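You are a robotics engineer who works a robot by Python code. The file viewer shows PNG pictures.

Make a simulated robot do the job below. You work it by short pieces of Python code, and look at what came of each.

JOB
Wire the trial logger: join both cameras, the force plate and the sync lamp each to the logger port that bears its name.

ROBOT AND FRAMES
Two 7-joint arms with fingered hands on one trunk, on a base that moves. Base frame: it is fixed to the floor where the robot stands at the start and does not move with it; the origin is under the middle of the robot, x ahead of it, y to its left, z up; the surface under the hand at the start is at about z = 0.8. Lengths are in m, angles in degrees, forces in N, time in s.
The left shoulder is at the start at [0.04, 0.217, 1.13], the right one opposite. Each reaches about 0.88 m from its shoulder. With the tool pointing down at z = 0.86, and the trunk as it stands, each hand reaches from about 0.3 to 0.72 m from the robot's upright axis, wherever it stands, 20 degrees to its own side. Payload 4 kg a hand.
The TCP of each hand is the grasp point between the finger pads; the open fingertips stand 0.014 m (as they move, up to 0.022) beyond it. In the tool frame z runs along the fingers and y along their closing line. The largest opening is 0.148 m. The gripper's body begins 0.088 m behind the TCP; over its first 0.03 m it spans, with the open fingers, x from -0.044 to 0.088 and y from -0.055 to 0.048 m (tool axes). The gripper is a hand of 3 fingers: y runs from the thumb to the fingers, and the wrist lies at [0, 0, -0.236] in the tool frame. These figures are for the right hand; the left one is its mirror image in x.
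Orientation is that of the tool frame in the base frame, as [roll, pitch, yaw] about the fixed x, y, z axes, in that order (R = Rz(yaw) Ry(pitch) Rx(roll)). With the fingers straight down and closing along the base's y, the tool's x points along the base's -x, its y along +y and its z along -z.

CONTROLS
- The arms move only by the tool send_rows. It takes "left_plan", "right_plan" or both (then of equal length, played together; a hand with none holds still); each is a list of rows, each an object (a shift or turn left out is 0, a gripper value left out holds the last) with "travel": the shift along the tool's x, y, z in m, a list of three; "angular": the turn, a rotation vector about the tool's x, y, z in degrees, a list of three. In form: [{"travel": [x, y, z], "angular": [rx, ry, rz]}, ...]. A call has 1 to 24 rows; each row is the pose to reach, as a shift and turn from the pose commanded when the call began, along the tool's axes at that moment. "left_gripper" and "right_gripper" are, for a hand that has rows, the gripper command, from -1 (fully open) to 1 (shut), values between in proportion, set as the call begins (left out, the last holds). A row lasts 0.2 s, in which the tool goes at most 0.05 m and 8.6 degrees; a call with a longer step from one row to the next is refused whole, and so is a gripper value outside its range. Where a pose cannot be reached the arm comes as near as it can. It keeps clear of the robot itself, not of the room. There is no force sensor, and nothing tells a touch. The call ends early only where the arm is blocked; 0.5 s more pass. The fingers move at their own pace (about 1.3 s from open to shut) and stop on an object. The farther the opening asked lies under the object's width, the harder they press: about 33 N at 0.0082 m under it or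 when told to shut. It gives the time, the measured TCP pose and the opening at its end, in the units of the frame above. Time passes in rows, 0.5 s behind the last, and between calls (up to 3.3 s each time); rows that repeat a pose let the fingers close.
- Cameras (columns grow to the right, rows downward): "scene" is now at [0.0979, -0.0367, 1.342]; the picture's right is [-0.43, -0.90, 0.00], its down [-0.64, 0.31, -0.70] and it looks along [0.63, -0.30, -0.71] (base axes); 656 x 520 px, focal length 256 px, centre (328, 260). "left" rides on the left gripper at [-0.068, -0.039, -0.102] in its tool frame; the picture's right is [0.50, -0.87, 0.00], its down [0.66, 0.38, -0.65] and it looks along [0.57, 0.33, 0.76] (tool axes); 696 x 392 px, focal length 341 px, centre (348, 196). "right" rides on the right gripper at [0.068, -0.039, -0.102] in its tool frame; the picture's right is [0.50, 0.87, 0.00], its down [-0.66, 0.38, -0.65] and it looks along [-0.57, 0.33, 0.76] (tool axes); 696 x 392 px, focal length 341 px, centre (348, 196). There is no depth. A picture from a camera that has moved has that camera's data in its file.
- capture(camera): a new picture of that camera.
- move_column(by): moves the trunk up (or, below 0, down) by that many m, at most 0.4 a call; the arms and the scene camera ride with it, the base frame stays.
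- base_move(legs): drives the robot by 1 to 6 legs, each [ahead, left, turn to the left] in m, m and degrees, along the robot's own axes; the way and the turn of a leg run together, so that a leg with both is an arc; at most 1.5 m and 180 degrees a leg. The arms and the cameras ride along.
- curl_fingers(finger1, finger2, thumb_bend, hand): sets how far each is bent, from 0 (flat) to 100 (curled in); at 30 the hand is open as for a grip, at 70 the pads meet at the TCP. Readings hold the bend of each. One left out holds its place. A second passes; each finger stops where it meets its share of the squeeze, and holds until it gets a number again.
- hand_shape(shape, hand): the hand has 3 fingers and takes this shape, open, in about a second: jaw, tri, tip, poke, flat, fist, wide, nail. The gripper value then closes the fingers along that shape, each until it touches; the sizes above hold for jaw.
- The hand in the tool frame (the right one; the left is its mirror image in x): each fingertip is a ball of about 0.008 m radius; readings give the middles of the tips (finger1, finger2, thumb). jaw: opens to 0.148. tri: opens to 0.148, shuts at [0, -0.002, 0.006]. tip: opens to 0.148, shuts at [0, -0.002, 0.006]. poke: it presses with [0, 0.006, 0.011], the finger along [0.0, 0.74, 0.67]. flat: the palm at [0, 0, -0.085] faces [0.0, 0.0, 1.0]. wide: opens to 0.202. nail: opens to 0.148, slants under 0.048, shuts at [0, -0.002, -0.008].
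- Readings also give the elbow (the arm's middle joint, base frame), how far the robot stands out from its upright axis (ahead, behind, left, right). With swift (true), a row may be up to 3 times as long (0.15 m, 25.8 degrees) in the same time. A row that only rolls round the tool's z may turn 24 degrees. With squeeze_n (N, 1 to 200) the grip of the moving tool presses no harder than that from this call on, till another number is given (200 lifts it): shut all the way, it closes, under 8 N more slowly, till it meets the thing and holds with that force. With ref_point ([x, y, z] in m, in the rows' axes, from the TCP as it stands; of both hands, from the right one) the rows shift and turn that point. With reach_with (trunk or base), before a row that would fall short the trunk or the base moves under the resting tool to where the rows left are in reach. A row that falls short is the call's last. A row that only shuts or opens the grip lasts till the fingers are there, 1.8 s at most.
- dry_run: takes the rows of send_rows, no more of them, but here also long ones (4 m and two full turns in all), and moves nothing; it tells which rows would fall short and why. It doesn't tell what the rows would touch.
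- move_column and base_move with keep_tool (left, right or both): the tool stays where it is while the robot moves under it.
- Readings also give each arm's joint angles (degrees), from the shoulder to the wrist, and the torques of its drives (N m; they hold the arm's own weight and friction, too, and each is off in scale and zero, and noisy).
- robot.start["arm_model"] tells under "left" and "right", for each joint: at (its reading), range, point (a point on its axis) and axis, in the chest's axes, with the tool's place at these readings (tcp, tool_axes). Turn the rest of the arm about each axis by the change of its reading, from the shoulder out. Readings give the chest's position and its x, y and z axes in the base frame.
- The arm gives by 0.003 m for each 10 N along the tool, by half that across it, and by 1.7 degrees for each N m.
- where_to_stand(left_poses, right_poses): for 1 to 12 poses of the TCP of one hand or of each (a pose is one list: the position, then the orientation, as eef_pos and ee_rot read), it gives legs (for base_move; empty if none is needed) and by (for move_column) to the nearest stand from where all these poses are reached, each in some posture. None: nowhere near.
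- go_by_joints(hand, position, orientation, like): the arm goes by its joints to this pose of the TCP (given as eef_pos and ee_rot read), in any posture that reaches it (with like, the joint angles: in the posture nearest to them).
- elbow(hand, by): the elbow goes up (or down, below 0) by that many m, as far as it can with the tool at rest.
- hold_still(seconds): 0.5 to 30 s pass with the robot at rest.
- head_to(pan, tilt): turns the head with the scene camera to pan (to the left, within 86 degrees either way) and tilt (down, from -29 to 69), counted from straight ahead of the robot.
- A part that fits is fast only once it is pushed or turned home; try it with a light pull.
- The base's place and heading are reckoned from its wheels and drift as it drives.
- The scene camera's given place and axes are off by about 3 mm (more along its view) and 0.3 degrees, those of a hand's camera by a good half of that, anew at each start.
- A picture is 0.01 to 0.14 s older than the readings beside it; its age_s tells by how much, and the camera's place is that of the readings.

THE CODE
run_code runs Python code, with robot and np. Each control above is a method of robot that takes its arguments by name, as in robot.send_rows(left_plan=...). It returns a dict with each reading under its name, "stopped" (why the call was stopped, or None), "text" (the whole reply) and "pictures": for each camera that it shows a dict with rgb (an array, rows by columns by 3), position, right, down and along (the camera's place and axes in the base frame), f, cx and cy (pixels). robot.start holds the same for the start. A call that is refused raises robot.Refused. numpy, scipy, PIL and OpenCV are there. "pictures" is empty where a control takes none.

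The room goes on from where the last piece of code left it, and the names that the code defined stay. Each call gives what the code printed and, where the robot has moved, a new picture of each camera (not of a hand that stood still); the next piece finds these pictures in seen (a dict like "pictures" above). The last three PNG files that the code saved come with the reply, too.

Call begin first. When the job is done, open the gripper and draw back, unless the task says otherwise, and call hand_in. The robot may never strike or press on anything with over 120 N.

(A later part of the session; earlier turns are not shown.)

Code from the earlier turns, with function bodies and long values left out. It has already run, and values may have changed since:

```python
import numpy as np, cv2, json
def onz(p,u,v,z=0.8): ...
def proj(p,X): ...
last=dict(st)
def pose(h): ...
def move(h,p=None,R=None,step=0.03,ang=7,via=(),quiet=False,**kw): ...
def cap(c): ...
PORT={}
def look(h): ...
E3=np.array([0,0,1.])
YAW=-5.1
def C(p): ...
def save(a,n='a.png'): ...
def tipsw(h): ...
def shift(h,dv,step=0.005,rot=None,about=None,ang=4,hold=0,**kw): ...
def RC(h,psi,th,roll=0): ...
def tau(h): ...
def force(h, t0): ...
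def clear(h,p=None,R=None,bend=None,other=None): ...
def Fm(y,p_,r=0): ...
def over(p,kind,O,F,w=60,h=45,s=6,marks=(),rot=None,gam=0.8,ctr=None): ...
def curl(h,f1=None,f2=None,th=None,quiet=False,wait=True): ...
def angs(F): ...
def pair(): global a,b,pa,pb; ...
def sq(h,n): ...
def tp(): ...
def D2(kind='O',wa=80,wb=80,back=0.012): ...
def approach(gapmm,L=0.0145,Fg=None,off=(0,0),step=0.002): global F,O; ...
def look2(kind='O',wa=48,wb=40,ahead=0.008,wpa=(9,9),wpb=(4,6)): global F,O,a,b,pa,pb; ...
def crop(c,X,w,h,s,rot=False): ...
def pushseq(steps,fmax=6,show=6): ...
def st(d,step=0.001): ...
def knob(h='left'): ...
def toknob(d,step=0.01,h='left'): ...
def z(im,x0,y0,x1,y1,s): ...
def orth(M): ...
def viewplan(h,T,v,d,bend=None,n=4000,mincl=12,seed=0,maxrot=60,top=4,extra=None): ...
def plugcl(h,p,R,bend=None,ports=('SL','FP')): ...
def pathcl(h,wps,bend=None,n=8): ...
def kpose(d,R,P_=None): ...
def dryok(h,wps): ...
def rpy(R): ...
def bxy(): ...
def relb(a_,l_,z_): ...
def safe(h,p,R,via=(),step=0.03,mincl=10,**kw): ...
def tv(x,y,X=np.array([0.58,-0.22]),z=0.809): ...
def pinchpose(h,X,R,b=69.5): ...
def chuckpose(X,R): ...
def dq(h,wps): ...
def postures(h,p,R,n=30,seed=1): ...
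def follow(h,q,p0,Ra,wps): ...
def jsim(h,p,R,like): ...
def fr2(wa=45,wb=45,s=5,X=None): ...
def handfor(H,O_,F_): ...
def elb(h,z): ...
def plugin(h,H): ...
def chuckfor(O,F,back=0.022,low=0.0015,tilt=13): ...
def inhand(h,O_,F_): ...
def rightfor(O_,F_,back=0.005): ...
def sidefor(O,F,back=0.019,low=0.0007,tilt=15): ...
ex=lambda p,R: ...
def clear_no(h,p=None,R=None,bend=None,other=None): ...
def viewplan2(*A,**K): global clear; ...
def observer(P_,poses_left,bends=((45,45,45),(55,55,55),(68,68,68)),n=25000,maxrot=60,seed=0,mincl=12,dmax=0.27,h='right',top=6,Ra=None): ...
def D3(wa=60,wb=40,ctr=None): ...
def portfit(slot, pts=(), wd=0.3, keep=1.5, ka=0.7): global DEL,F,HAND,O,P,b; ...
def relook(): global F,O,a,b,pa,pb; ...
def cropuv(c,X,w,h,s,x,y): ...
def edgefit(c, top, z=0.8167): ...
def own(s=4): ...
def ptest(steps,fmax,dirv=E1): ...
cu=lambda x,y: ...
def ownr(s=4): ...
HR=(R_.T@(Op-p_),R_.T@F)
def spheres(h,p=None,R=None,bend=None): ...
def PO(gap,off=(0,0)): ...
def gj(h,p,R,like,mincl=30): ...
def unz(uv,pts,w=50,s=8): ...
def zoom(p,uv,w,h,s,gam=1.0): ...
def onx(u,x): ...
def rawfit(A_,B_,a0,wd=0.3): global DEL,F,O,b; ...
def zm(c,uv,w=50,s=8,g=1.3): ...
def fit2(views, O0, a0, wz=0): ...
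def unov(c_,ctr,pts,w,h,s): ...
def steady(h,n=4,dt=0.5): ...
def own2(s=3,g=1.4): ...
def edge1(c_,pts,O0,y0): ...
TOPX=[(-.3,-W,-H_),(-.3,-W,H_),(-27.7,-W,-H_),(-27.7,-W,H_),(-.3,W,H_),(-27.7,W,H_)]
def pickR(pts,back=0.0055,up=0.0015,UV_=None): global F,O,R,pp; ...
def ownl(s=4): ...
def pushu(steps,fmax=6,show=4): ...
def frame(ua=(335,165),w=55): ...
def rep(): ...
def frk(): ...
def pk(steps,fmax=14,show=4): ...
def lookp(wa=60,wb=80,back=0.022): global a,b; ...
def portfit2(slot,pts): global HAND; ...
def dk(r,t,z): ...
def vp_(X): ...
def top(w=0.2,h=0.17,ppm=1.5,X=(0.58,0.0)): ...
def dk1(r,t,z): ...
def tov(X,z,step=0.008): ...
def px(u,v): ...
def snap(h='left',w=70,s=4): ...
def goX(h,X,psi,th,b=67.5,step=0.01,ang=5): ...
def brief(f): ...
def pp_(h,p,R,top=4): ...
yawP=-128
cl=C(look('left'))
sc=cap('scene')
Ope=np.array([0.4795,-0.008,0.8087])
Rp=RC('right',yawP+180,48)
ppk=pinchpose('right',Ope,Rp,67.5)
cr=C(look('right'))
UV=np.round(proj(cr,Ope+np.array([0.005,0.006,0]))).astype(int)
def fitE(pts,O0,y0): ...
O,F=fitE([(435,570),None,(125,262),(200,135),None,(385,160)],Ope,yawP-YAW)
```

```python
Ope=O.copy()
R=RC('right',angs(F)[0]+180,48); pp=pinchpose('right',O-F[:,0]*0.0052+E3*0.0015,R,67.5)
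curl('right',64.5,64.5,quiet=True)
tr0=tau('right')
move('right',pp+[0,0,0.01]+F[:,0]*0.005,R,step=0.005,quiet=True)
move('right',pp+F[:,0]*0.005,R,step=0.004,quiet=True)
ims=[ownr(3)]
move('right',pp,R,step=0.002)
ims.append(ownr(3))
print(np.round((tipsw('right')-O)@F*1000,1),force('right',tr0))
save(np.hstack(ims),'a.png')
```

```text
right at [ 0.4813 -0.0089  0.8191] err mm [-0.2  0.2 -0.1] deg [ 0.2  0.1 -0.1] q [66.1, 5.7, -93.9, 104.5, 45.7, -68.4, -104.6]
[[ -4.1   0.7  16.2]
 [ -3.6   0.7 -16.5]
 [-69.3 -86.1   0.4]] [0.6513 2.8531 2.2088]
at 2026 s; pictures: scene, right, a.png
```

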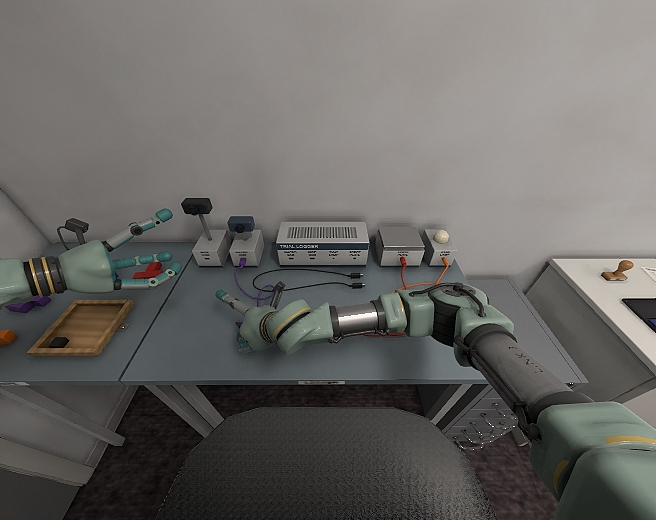

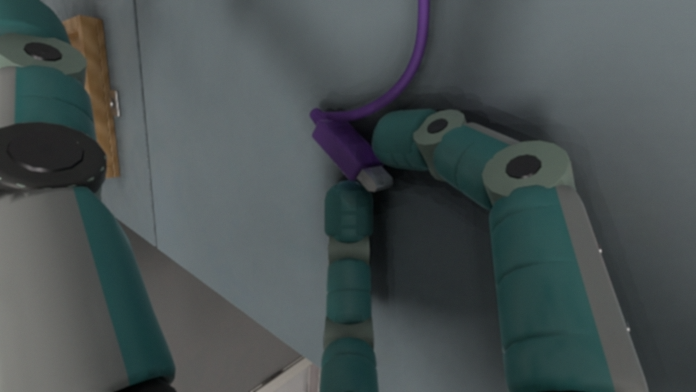

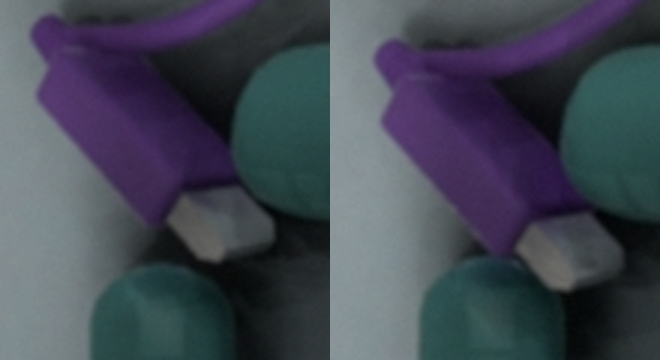

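```python
ims=[]
for n in (67,68.3,69.5): curl('right',n,n)
ims.append(ownr(3)); print(np.round((tipsw('right')-O)@F*1000,1))
DEL=np.zeros(3)
HR0=inhand('right',O,F)
shift('right',[0,0,0.02],step=0.004); ims.append(ownr(3)); steady('right',2)
save(np.hstack(ims),'a.png')
print(HR0,HR)
```

```text
bend [67.0, 68.0, 23.0] tips [[11.8, 7.2, 7.1], [-10.5, 2.6, 5.4], [0.3, -99.5, -2.9]]
bend [68.0, 67.0, 23.0] tips [[9.7, 5.7, 6.1], [-11.6, 5.6, 6.1], [0.3, -99.5, -2.9]]
bend [69.0, 69.0, 23.0] tips [[9.2, 5.1, 4.8], [-7.4, 4.7, 5.9], [0.3, -99.5, -2.9]]
[[ -5.7  -0.3   8.3]
 [ -6.8   0.2  -8.3]
 [-70.4 -82.8  -0.5]]
right tips [[9.2, 5.1, 4.8], [-7.4, 4.7, 5.9], [0.3, -99.5, -2.9]] swing [0. 0. 0.]
(array([0.0009, 0.0092, 0.0008]), array([[ 0.0035, -0.0017,  1.    ],
       [ 0.673 ,  0.7396, -0.0011],
       [-0.7396,  0.673 ,  0.0038]])) (array([0.0003, 0.0085, 0.0033]), array([[-0.0062,  0.0035,  1.    ],
       [ 0.6691,  0.7431,  0.0015],
       [-0.7431,  0.6691, -0.0069]]))
at 2034 s; pictures: scene, right, a.png
```

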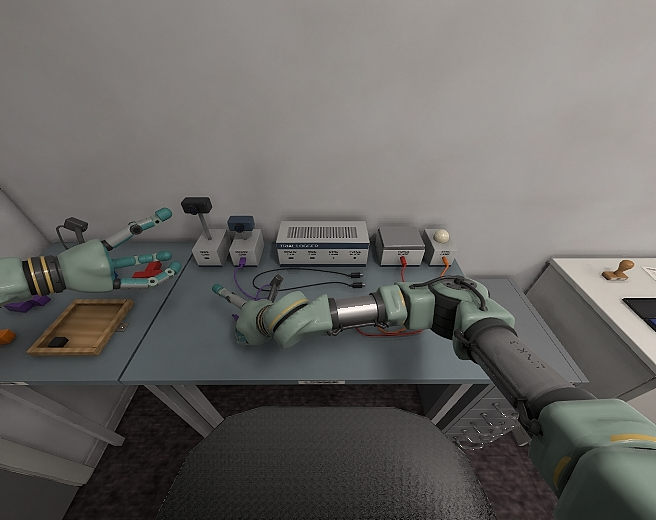

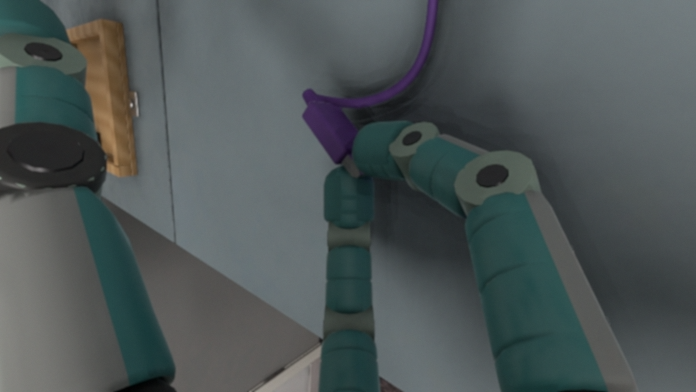

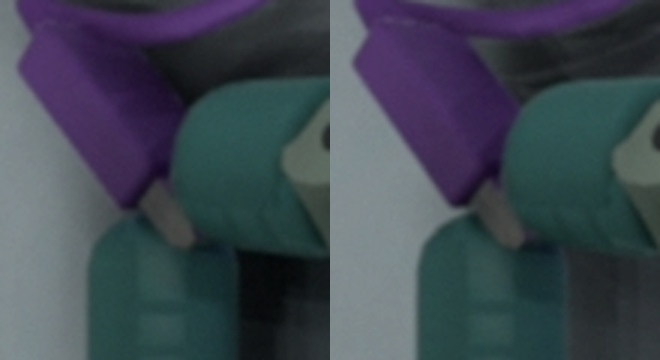

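```python
HR=HR0
O,F=plugin('right',HR)
pair(); D2('U',wa=35,wb=60)
```

```text
at 2035 s; pictures: scene, a.png
```

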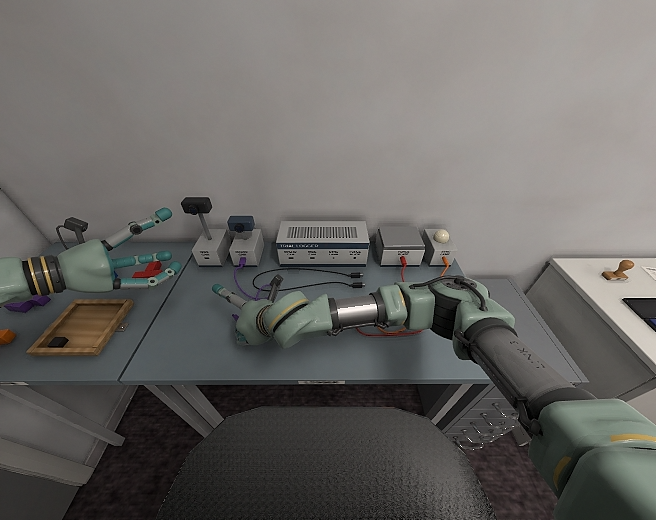

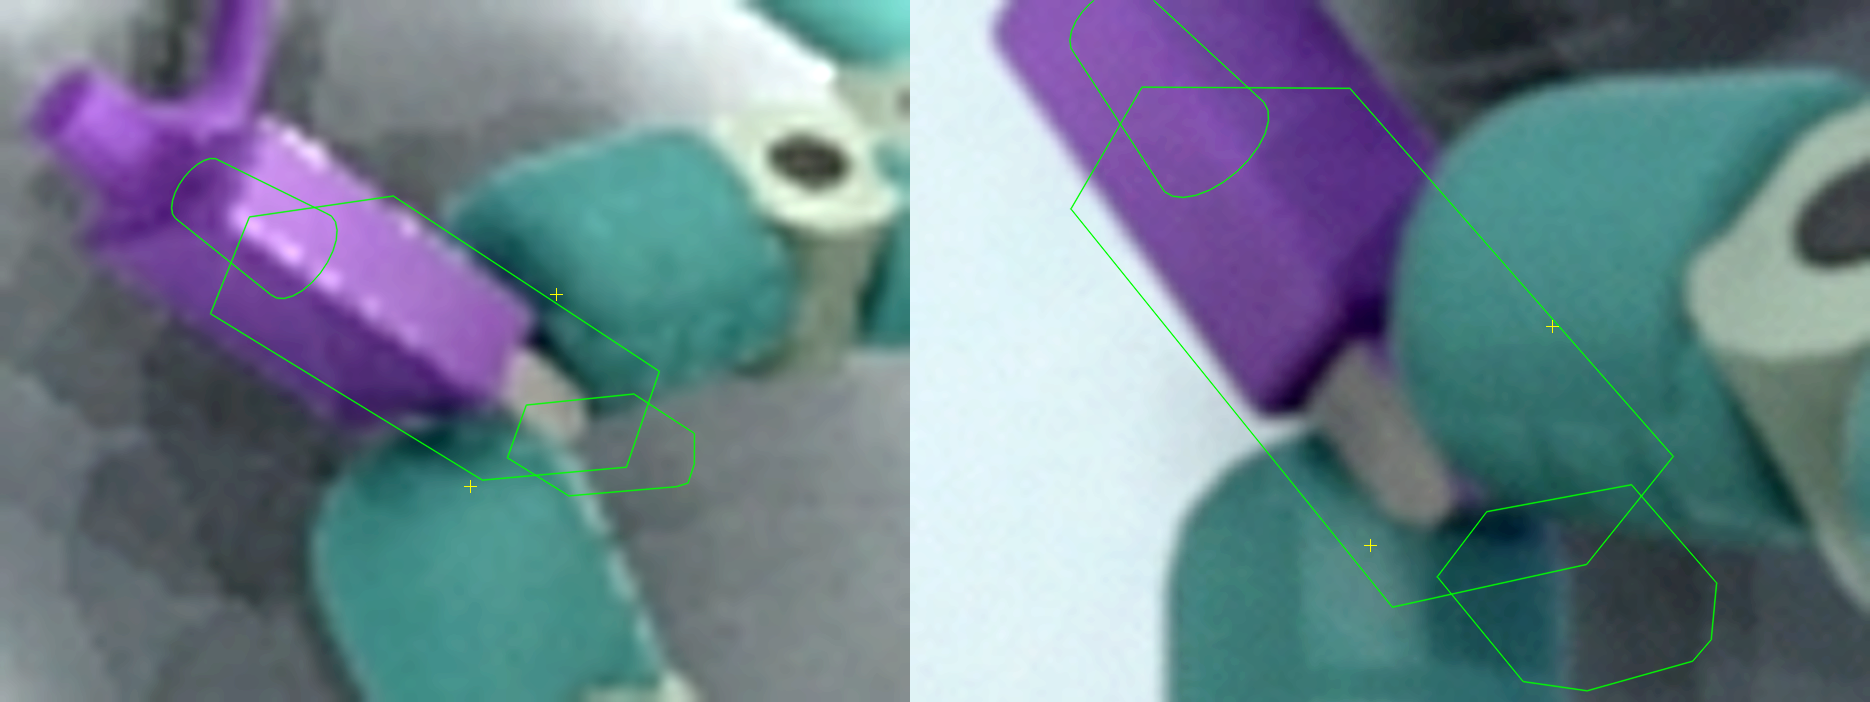

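```python
shift('right',[0,0,-0.0195],step=0.003)
print(force('right',tr0))
curl('right',67,67); curl('right',64.5,64.5)
cr=C(look('right')); UV=np.array([340,140])
save(zm(cr,UV),'a.png')
```

```text
[ 0.31    0.6776 -0.4134]
bend [67.0, 67.0, 23.0] tips [[11.5, 6.8, 5.5], [-12.3, 6.5, 6.2], [0.3, -99.5, -2.9]]
bend [65.0, 64.0, 23.0] tips [[13.8, 9.2, 4.9], [-17.4, 9.3, 5.8], [0.3, -99.5, -2.9]]
at 2041 s; pictures: scene, right, a.png
```

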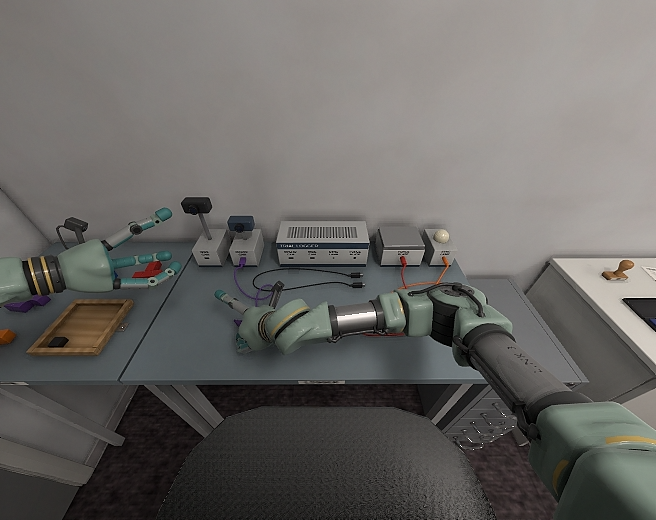

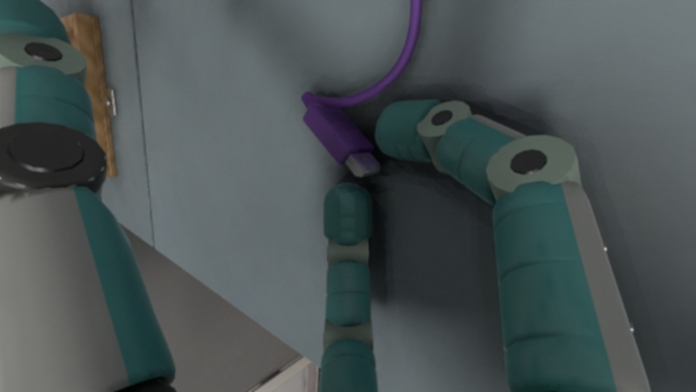

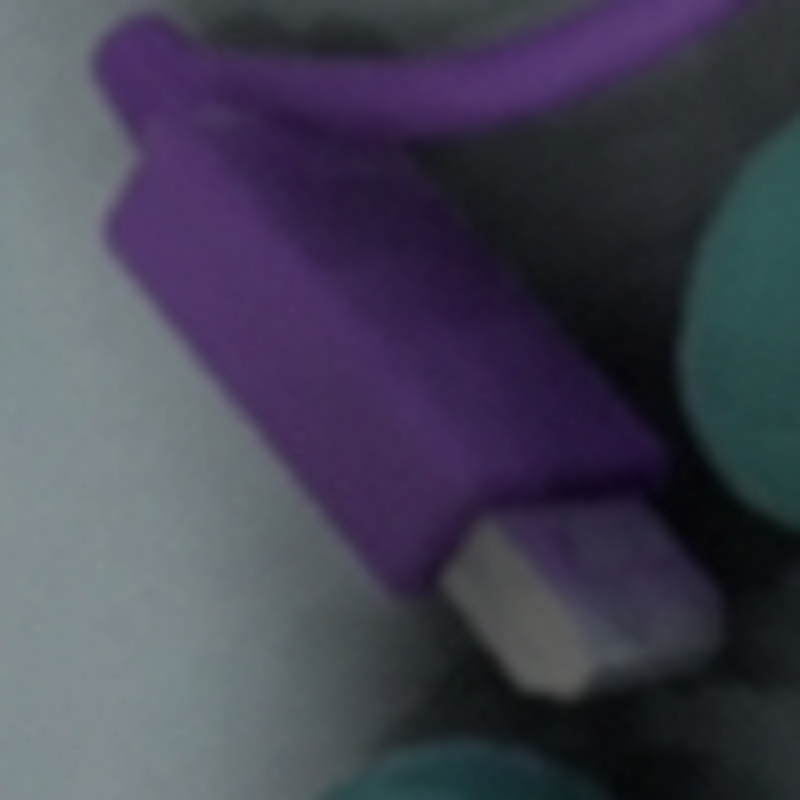

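```python
O,F=fitE([(400,597),(472,480),(105,235),(190,112),(668,465),None],Ope,-125)
A=over(cr,'U',O,F,w=55,h=50,s=6,ctr=O-0.012*F[:,0])
print(np.round((tipsw('right')-O)@F*1000,1))
for q in [(345,103),(365,97),(385,83),(402,62),(412,35)]:
    print([np.round((onz(cr,q[0],q[1],z)-O)@np.c_[F[:,0],F[:,2]]*1000,1) for z in (0.803,0.808)])
Ope=O.copy()
R=RC('right',angs(F)[0]+180,48); pp=pinchpose('right',O-F[:,0]*0.0075+E3*0.0018,R,67.5)
move('right',pp,R,step=0.003)
print(np.round((tipsw('right')-O)@F*1000,1),force('right',tr0))
cr=C(look('right'))
B=over(cr,'U',O,F,w=55,h=50,s=6,ctr=O-0.012*F[:,0],marks=list(tipsw('right')[:2]))
save(np.hstack([A,B]),'a.png')
```

```text
edge1 [   0.4844   -0.0059 -126.4319] res [ 0.5 -0.4  1.   0.7  0.7 -1.1 -2.2  0.3 -0.1  0.5]
[[  5.2   1.1  17.8]
 [  6.1   1.  -19. ]
 [-60.9 -85.3  -2.2]]
[array([-23.1,   8.7]), array([-19.7,  11.2])]
[array([-16.3,  17.2]), array([-13.2,  19.4])]
[array([-12.2,  27.2]), array([-9.2, 28.9])]
[array([-11.2,  37.2]), array([-8.3, 38.5])]
[array([-14.1,  46.3]), array([-11. ,  47.2])]
right at [ 0.4899 -0.0021  0.8194] err mm [ 0.7 -1.6 -0.1] deg [0.2 0.2 0.2] q [66.2, 4.3, -93.1, 102.2, 46.5, -68.2, -105.5]
[[ -5.7   0.2  20.3]
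 [ -4.9   0.6 -17.1]
 [-70.9 -86.3   2. ]] [-0.3521 -2.0529  2.6465]
at 2043 s; pictures: scene, right, a.png
```

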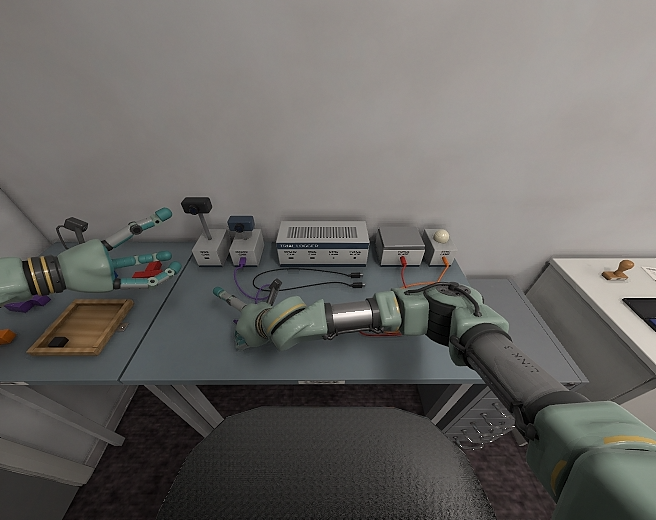

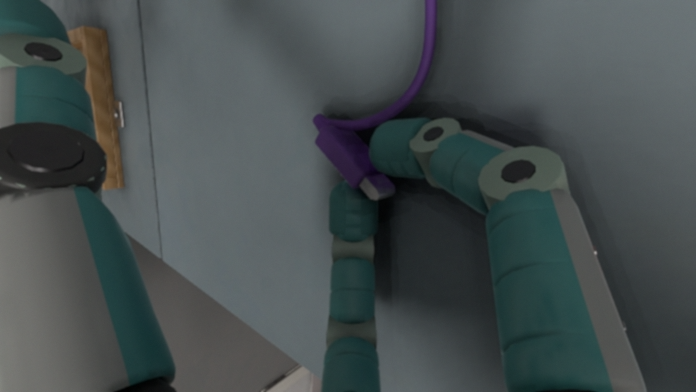

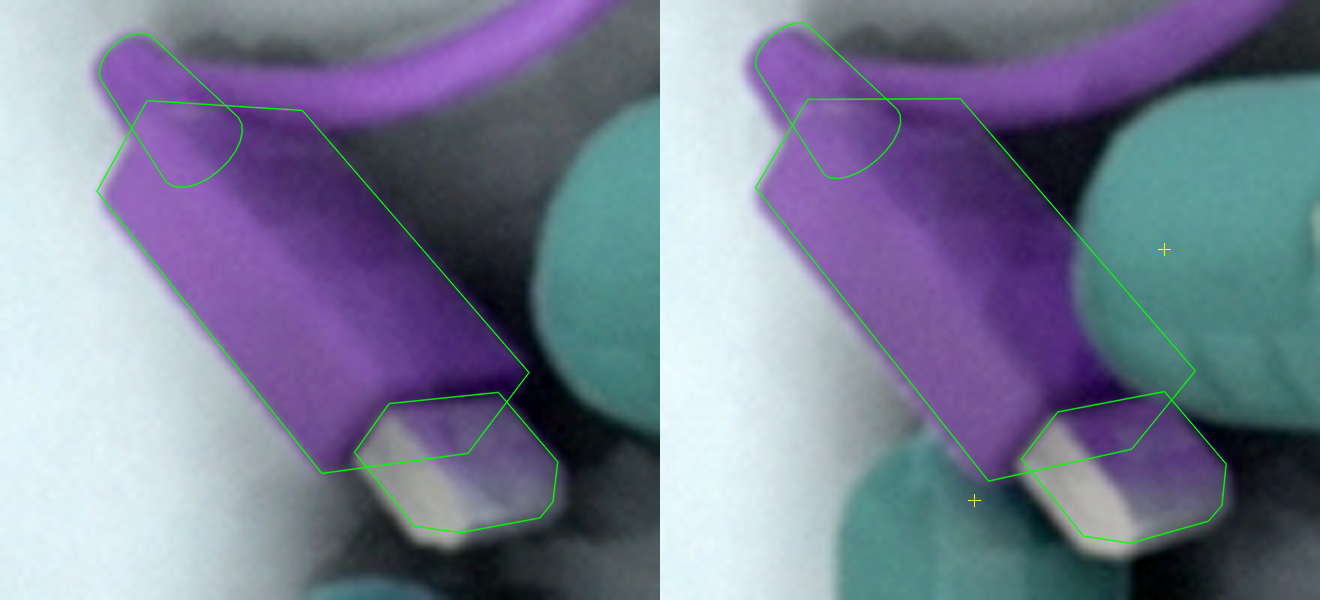

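```python
shift('right',[0,0,0.001],step=0.002)
ims=[]
for n in (66,67,67.8,68.6):
    curl('right',n,n); ims.append(ownr(3)); print(np.round((tipsw('right')[:2]-O)@F*1000,1).tolist())
save(np.hstack(ims),'a.png')
```

```text
bend [66.0, 66.0, 23.0] tips [[14.4, 8.1, 6.4], [-13.9, 7.7, 5.8], [0.3, -99.5, -2.9]]
[[-7.4, -0.2, 14.4], [-7.1, -1.1, -13.9]]
bend [67.0, 67.0, 23.0] tips [[11.8, 6.8, 5.6], [-12.8, 7.0, 5.5], [0.3, -99.5, -2.9]]
[[-7.7, -1.7, 11.9], [-7.4, -1.8, -12.7]]
bend [67.0, 67.0, 23.0] tips [[11.8, 6.8, 5.6], [-12.8, 7.0, 5.5], [0.3, -99.5, -2.9]]
[[-7.7, -1.7, 11.8], [-7.4, -1.8, -12.8]]
bend [68.0, 68.0, 23.0] tips [[10.4, 5.2, 5.1], [-10.9, 5.5, 6.5], [0.3, -99.5, -2.9]]
[[-8.4, -3.3, 10.5], [-9.2, -2.2, -10.8]]
at 2051 s; pictures: scene, right, a.png
```

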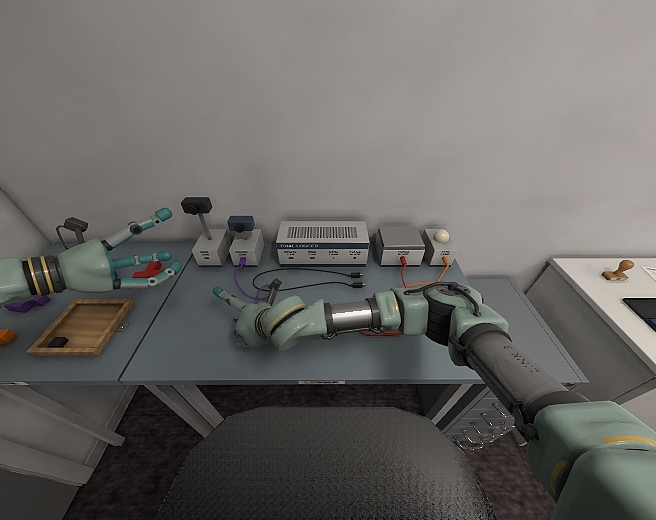

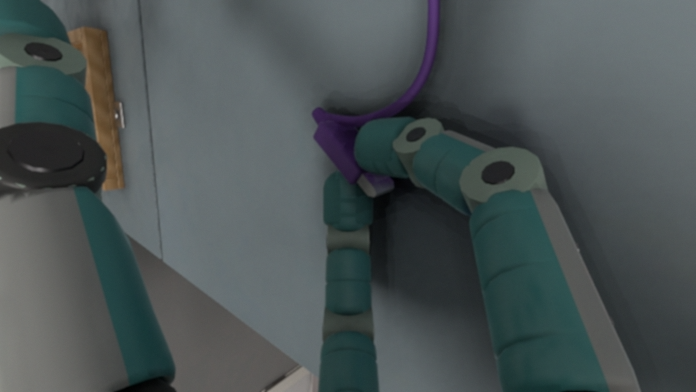

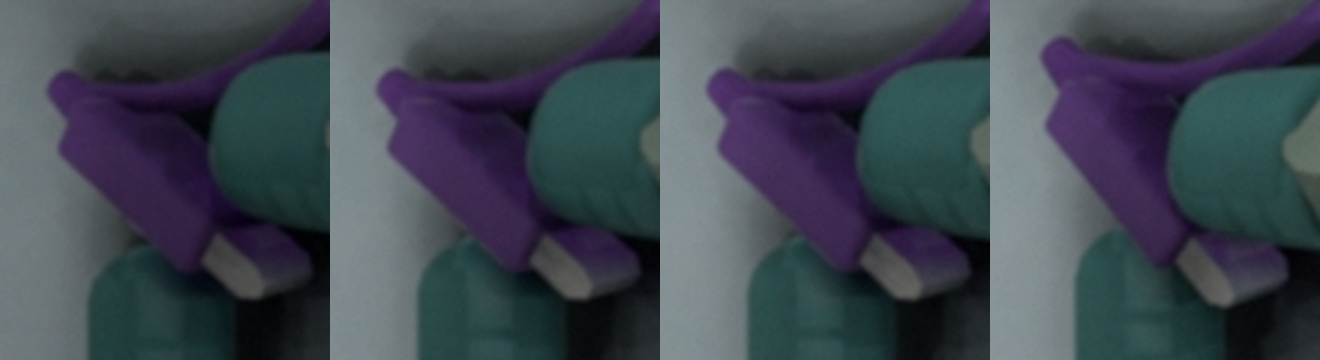

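```python
curl('right',69.2,69.2)
HR=inhand('right',O,F)
shift('right',[0,0,0.02],step=0.004); steady('right',2)
O,F=plugin('right',HR)
pair(); D2('U',wa=35,wb=60)
```

```text
bend [67.0, 68.0, 23.0] tips [[10.7, 5.2, 8.0], [-9.5, 5.4, 6.2], [0.3, -99.5, -2.9]]
right tips [[10.9, 5.6, 7.7], [-9.5, 5.4, 6.2], [0.3, -99.5, -2.9]] swing [0. 0. 0.]
at 2056 s; pictures: scene, right, a.png
```

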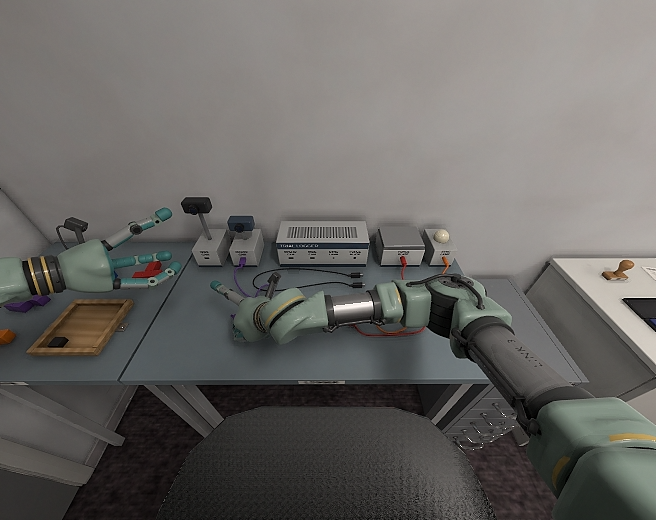

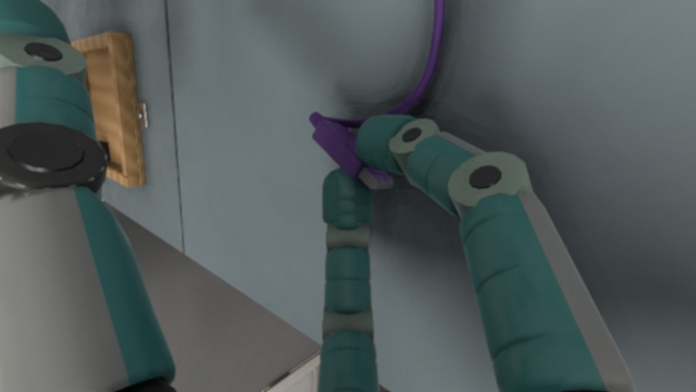

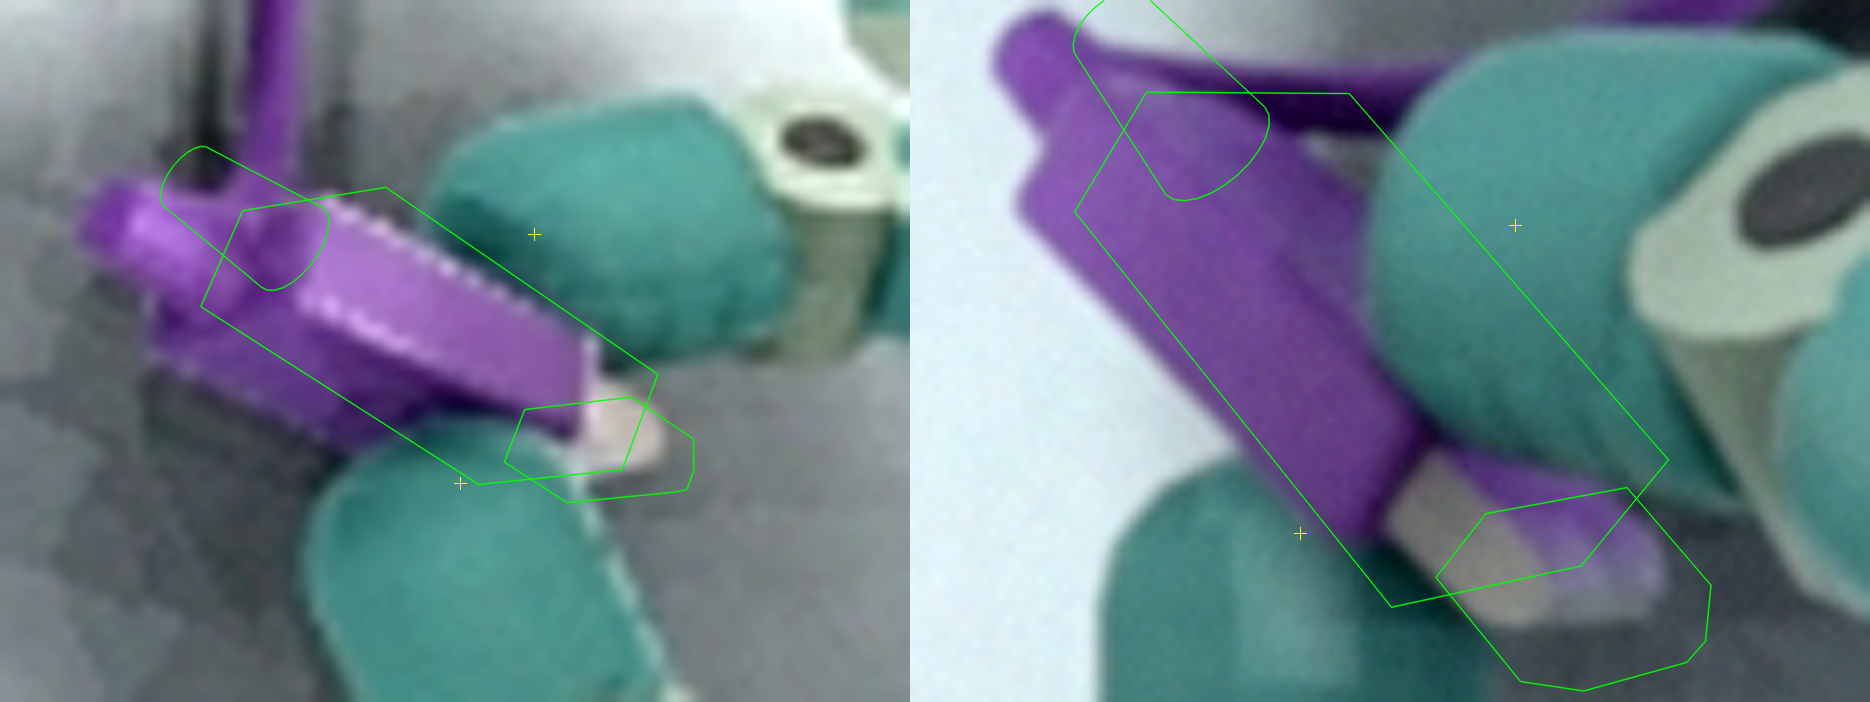

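```python
sq('right',11)
HR=(HR[0]+HR[1][:,0]*-0.002,HR[1])
ims=[];tps=[]
for Oh,Fh in [(np.array([0.47,-0.02,0.875]),Fm(-122,0,-90)),(np.array([0.47,-0.08,0.89]),Fm(-105,0,-70)),(np.array([0.49,-0.14,0.89]),Fm(-90,0,-45))]:
    w_=handfor(HR,Oh,Fh)
    print(dq('right',[w_]),clear('right',*w_))
    move('right',*w_,step=0.01,ang=4)
    ims.append(cap('right')['rgb'][:300,100:600]); tps.append(cap('left')['rgb'][:300,100:600])
save(np.vstack([np.hstack(ims),np.hstack(tps)]),'a.png')
```

```text
ok {'desk': 63, 'L1': 194, 'other': 52}
right at [ 0.473  -0.0144  0.8848] err mm [-0.8  0.8 -0.9] deg [-0.3 -0.2 -0.2] q [74.5, 7.3, -91.2, 111.2, 56.6, -71.5, -105.1]
ok {'desk': 74, 'L1': 201, 'other': 89}
right at [ 0.4684 -0.0728  0.9023] err mm [-0.4  0.3  2.2] deg [0.1 0.1 0.2] q [79.7, 17.7, -96.3, 120.6, 51.3, -63.8, -128.0]
ok {'desk': 63, 'L1': 181, 'other': 159}
right at [ 0.4822 -0.1337  0.8952] err mm [-0.9 -0.4 -2.5] deg [ 0.2 -0.1 -0.3] q [77.2, 30.1, -102.0, 124.2, 26.2, -48.5, -150.9]
at 2062 s; pictures: scene, right, a.png
```

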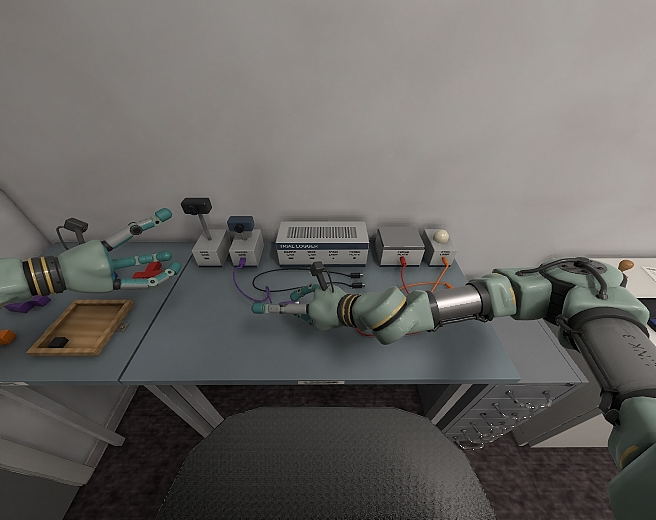

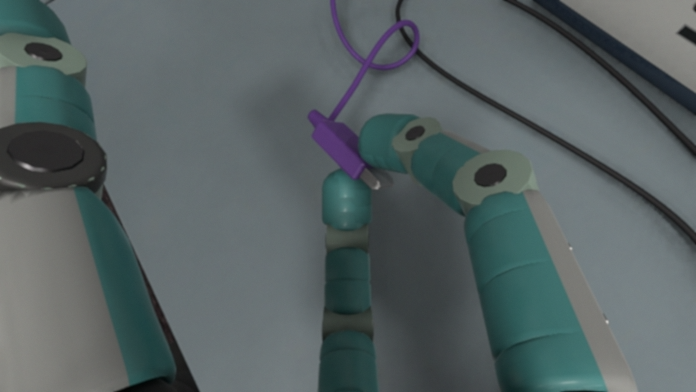

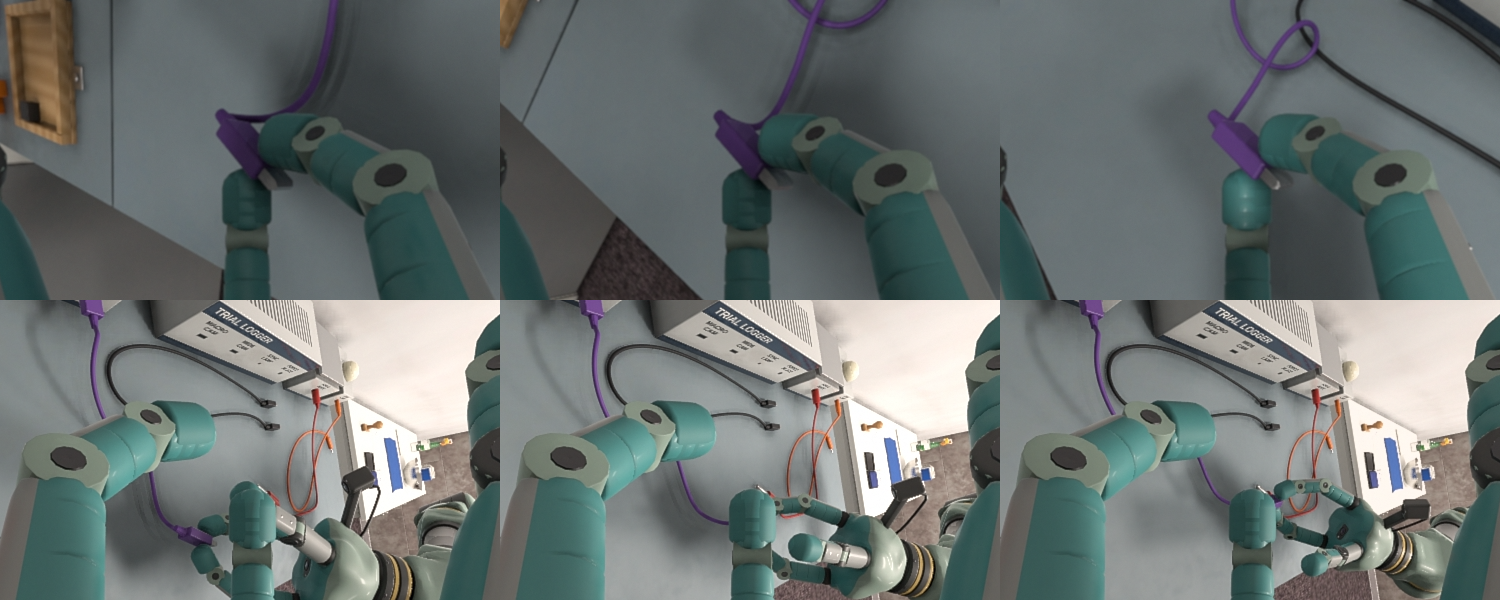

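```python
brief(follow); brief(dq)
Oh=relb(0.55,0.05,0.89); Fh=Fm(-72,0,0); print(Oh)
w1=handfor(HR,np.array([0.53,-0.155,0.89]),Fm(-80,0,-22)); w2=handfor(HR,Oh,Fh)
print(dq('right',[w1,w2]),pathcl('right',[w1,w2]))
p0,Ra=pose('right')
print(follow('right',np.array(last['right_joint angles']),p0,Ra,[w1,w2]))
print(jsim('right',*w2,[61,33,-94,96,-104,-18,-94]))
print([j['range'] for j in robot.start['arm_model']['right']['joints']] if 'joints' in robot.start['arm_model']['right'] else robot.start['arm_model']['right'])
```

```text
follow (h, q, p0, Ra, wps)
  999 ->mm 9 ->ez 0 ->ee
  wps get_iter for_iter unpack_seq ->('p', 'R')
  interp ('p0', 'Ra') np .array p (1) R 0.04 15 (6) get_iter for_iter unpack_seq ->('pp', 'RR')
  ik ('h', 'pp') ('RR', 'q') (4) unpack_seq ->('q', 'e') ->m min ('mm', 'm') (2) ->mm max ('ee', 'e') (2) ->ee min ez fk ('h', 'q') True (3) 2 [] 3 [] 2 [] (2) ->ez jump_backw
  end_for
  np .array p (1) R ->('Ra', 'p0') jump_backw
  end_for
  q round ee 3 (2) round mm (1) round ez 3 (2) build_tupl return_val
dq (h, wps)
  pose h (1) unpack_seq ->('p0', 'Ra')
  robot .dry_run () build_map h '_plan' + wps get_iter p R build_list get_iter for_iter unpack_seq ->('p', 'R') rel ('p0', 'Ra') np .array p float (2) R (4) list_appen jump_backw end_for ->R ->p build_map dict_merge (1) 'text' [] ->t
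  'every row is in reach' t contains_o pop_jump_i 'ok' return_val t .split '\n' (1) 0 [] 27 135 binary_sli return_val
  ->R ->p reraise
[ 0.5554 -0.1647  0.89  ]
ok {'desk': 35, 'L1': 131, 'other': 165}
(array([  61.3803,   34.1397,  -94.8971,   97.3715, -104.696 ,  -19.3074,  -92.3004]), np.float64(0.0), 25, np.float64(0.986))
target q [  61.   34.  -95.   97. -105.  -19.  -92.] 0.0 min clear {'desk': 35, 'L1': 131, 'other': 151} elbow z 0.986
(array([  61.3804,   34.1397,  -94.8972,   97.3715, -104.6958,  -19.3075,  -92.3005]), {'desk': 35, 'L1': 131, 'other': 151})
{'at': [-2.3, 142.7, 11.64, 105.52, -67.6, 98.75, 78.41], 'range': [[-66.0, 170.0], [-23.0, 147.0], [-147.0, 147.0], [2.0, 144.0], [-164.0, 164.0], [-164.0, 164.0], [-172.0, 172.0]], 'point': [[0.036, -0.1452, 0.0011], [0.036, -0.2153, 0.0012], [0.0392, -0.2816, 0.0884], [0.0762, -0.4315, 0.2944], [0.1684, -0.4196, 0.3066], [0.3459, -0.3598, 0.282], [0.3463, -0.3598, 0.227]], 'axis': [[0.0, -1.0, 0.0011], [-0.9993, 0.0, 0.0366], [0.0291, -0.6051, 0.7956], [-0.1799, 0.7798, 0.5996], [0.9396, 0.3166, -0.1299], [0.1775, 0.8481, -0.4993], [0.0067, -0.0003, -1.0]], 'slides': [False, False, False, False, False, False, False], 'tcp': [0.3475, -0.3598, 0.0463], 'tool_axes': [[-1.0, 0.0002, -0.0067], [0.0002, 1.0, -0.0004], [0.0067, -0.0003, -1.0]]}
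at 2062 s; pictures: scene
```

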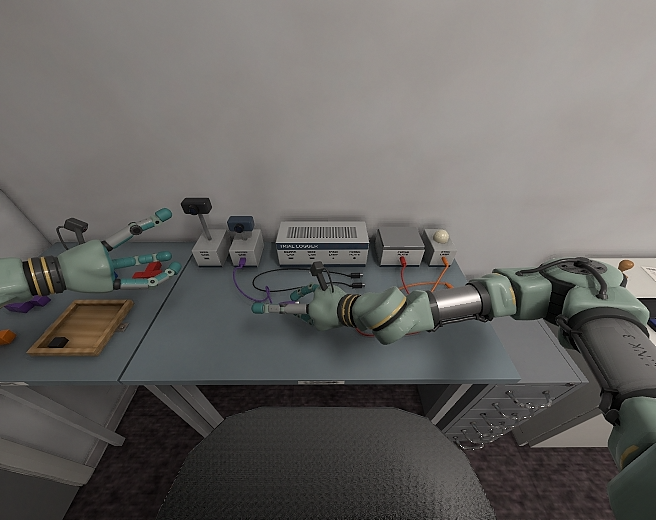

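```python
move('right',*w2,via=[w1],step=0.01,ang=3)
steady('right',2)
O,F=plugin('right',HR)
pl,Rl=sidefor(O,F,0.021+0.06,0.0005,12)
print(last['left_joint angles'])
pp_('left',pl,Rl,6)
for like in ([70.9,46.4,-97.5,102.4,23.8,18.1,-144.1],[40,44,-49,96,-71,44,-77]):
    jsim('left',pl+[0,0,0.03],Rl,like)
```

```text
right at [ 0.5455 -0.1619  0.8891] err mm [ 1.9 -0.8 -1. ] deg [ 0.1 -0.1 -0.2] q [38.5, 29.7, -59.3, 98.1, -67.4, 14.6, -162.2]
right tips [[11.7, 5.9, 8.3], [-10.3, 4.1, 6.5], [0.3, -99.5, -2.9]] swing [0. 0. 0.]
[49.0, 89.2, -56.0, 117.6, -52.3, 24.4, -57.6]
    left [35, 49, -41, 98, -70, 50, -82] 46 [0.25 0.29 0.94]
    left [30, 44, -32, 98, 131, -57, 131] 33 [0.25 0.28 0.92]
    left [88, 53, -125, 98, -137, -37, 49] 22 [0.33 0.3  1.11]
    left [99, -7, 145, 98, 55, 142, 139] 2 [ 0.43 -0.01  1.17]
    left [100, -6, 147, 98, -18, -139, 67] 0 [ 0.43 -0.    1.18]
    left [32, -8, 37, 98, 136, -163, -172] 0 [ 0.28 -0.01  0.84]
target q [ 45.  55. -55. 101. -58.  42. -82.] 0.0 min clear {'desk': 99, 'WChead': 126, 'other': 44, 'MChead': 118} elbow z 0.987
target q [ 40.  52. -47. 101. -66.  46. -78.] 0.0 min clear {'desk': 99, 'WChead': 126, 'other': 44, 'MChead': 118} elbow z 0.967
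at 2067 s; pictures: scene, right
```

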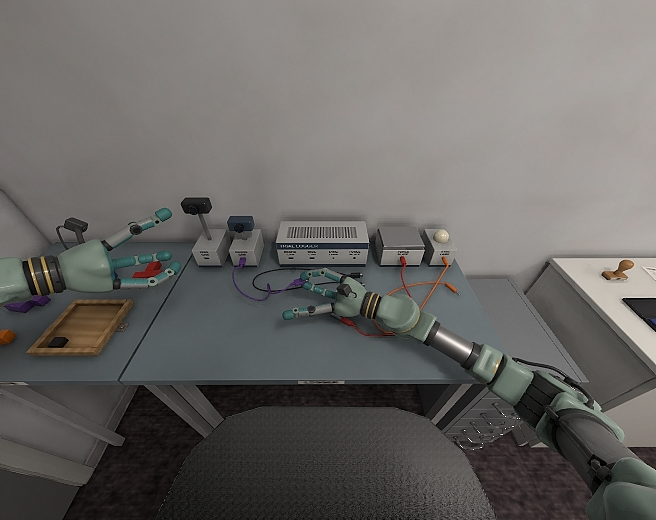

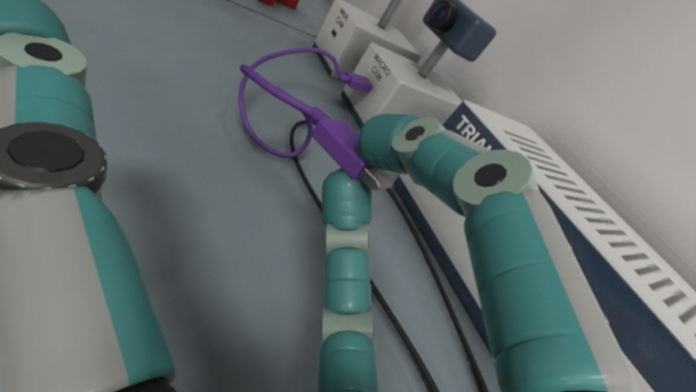

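```python
sq('left',7)
curl('left',58,58,52)
gj('left',pl+[0,0,0.03],Rl,[70.9,46.4,-97.5,102.4,23.8,18.1,-144.1])
pl,Rl=sidefor(O,F,0.021+0.025,0.0005,12)
print(clear('left',pl,Rl))
move('left',pl,Rl,step=0.01)
DEL=np.zeros(3)
O,F=plugin('right',HR)
pair(); D2('U',wa=60,wb=65,back=0.016); tp()
```

```text
bend [57.0, 57.0, 52.0] tips [[-28.2, 15.8, 5.8], [28.2, 16.0, 6.6], [0.4, -41.7, 7.0]]
target q [ 45.  55. -55. 101. -58.  42. -82.] 0.0 min clear {'desk': 96, 'WChead': 126, 'other': 39, 'MChead': 118} elbow z 0.987
left [ 0.538  -0.0823  0.9291] [45.6, 55.6, -56.1, 102.0, -56.4, 40.5, -82.0] [0.2663, 0.3154, 0.9935] None
{'desk': 66, 'MChead': 104, 'other': 26}
left at [ 0.5451 -0.1178  0.8981] err mm [-1.1 -1.  -0.8] deg [ 0.1 -0.1 -0.3] q [44.9, 49.6, -58.0, 98.3, -58.7, 38.4, -83.1]
right tips [[-8.4, -0.8, 11.8], [-8.1, -3.5, -10.2], [-70.7, -86.6, 0.5]] 
left tips [[-47.0, 28.4, -7.6], [-46.9, -28.0, -8.1], [-35.2, 0.0, 48.3]]
at 2076 s; pictures: scene, left, a.png
```

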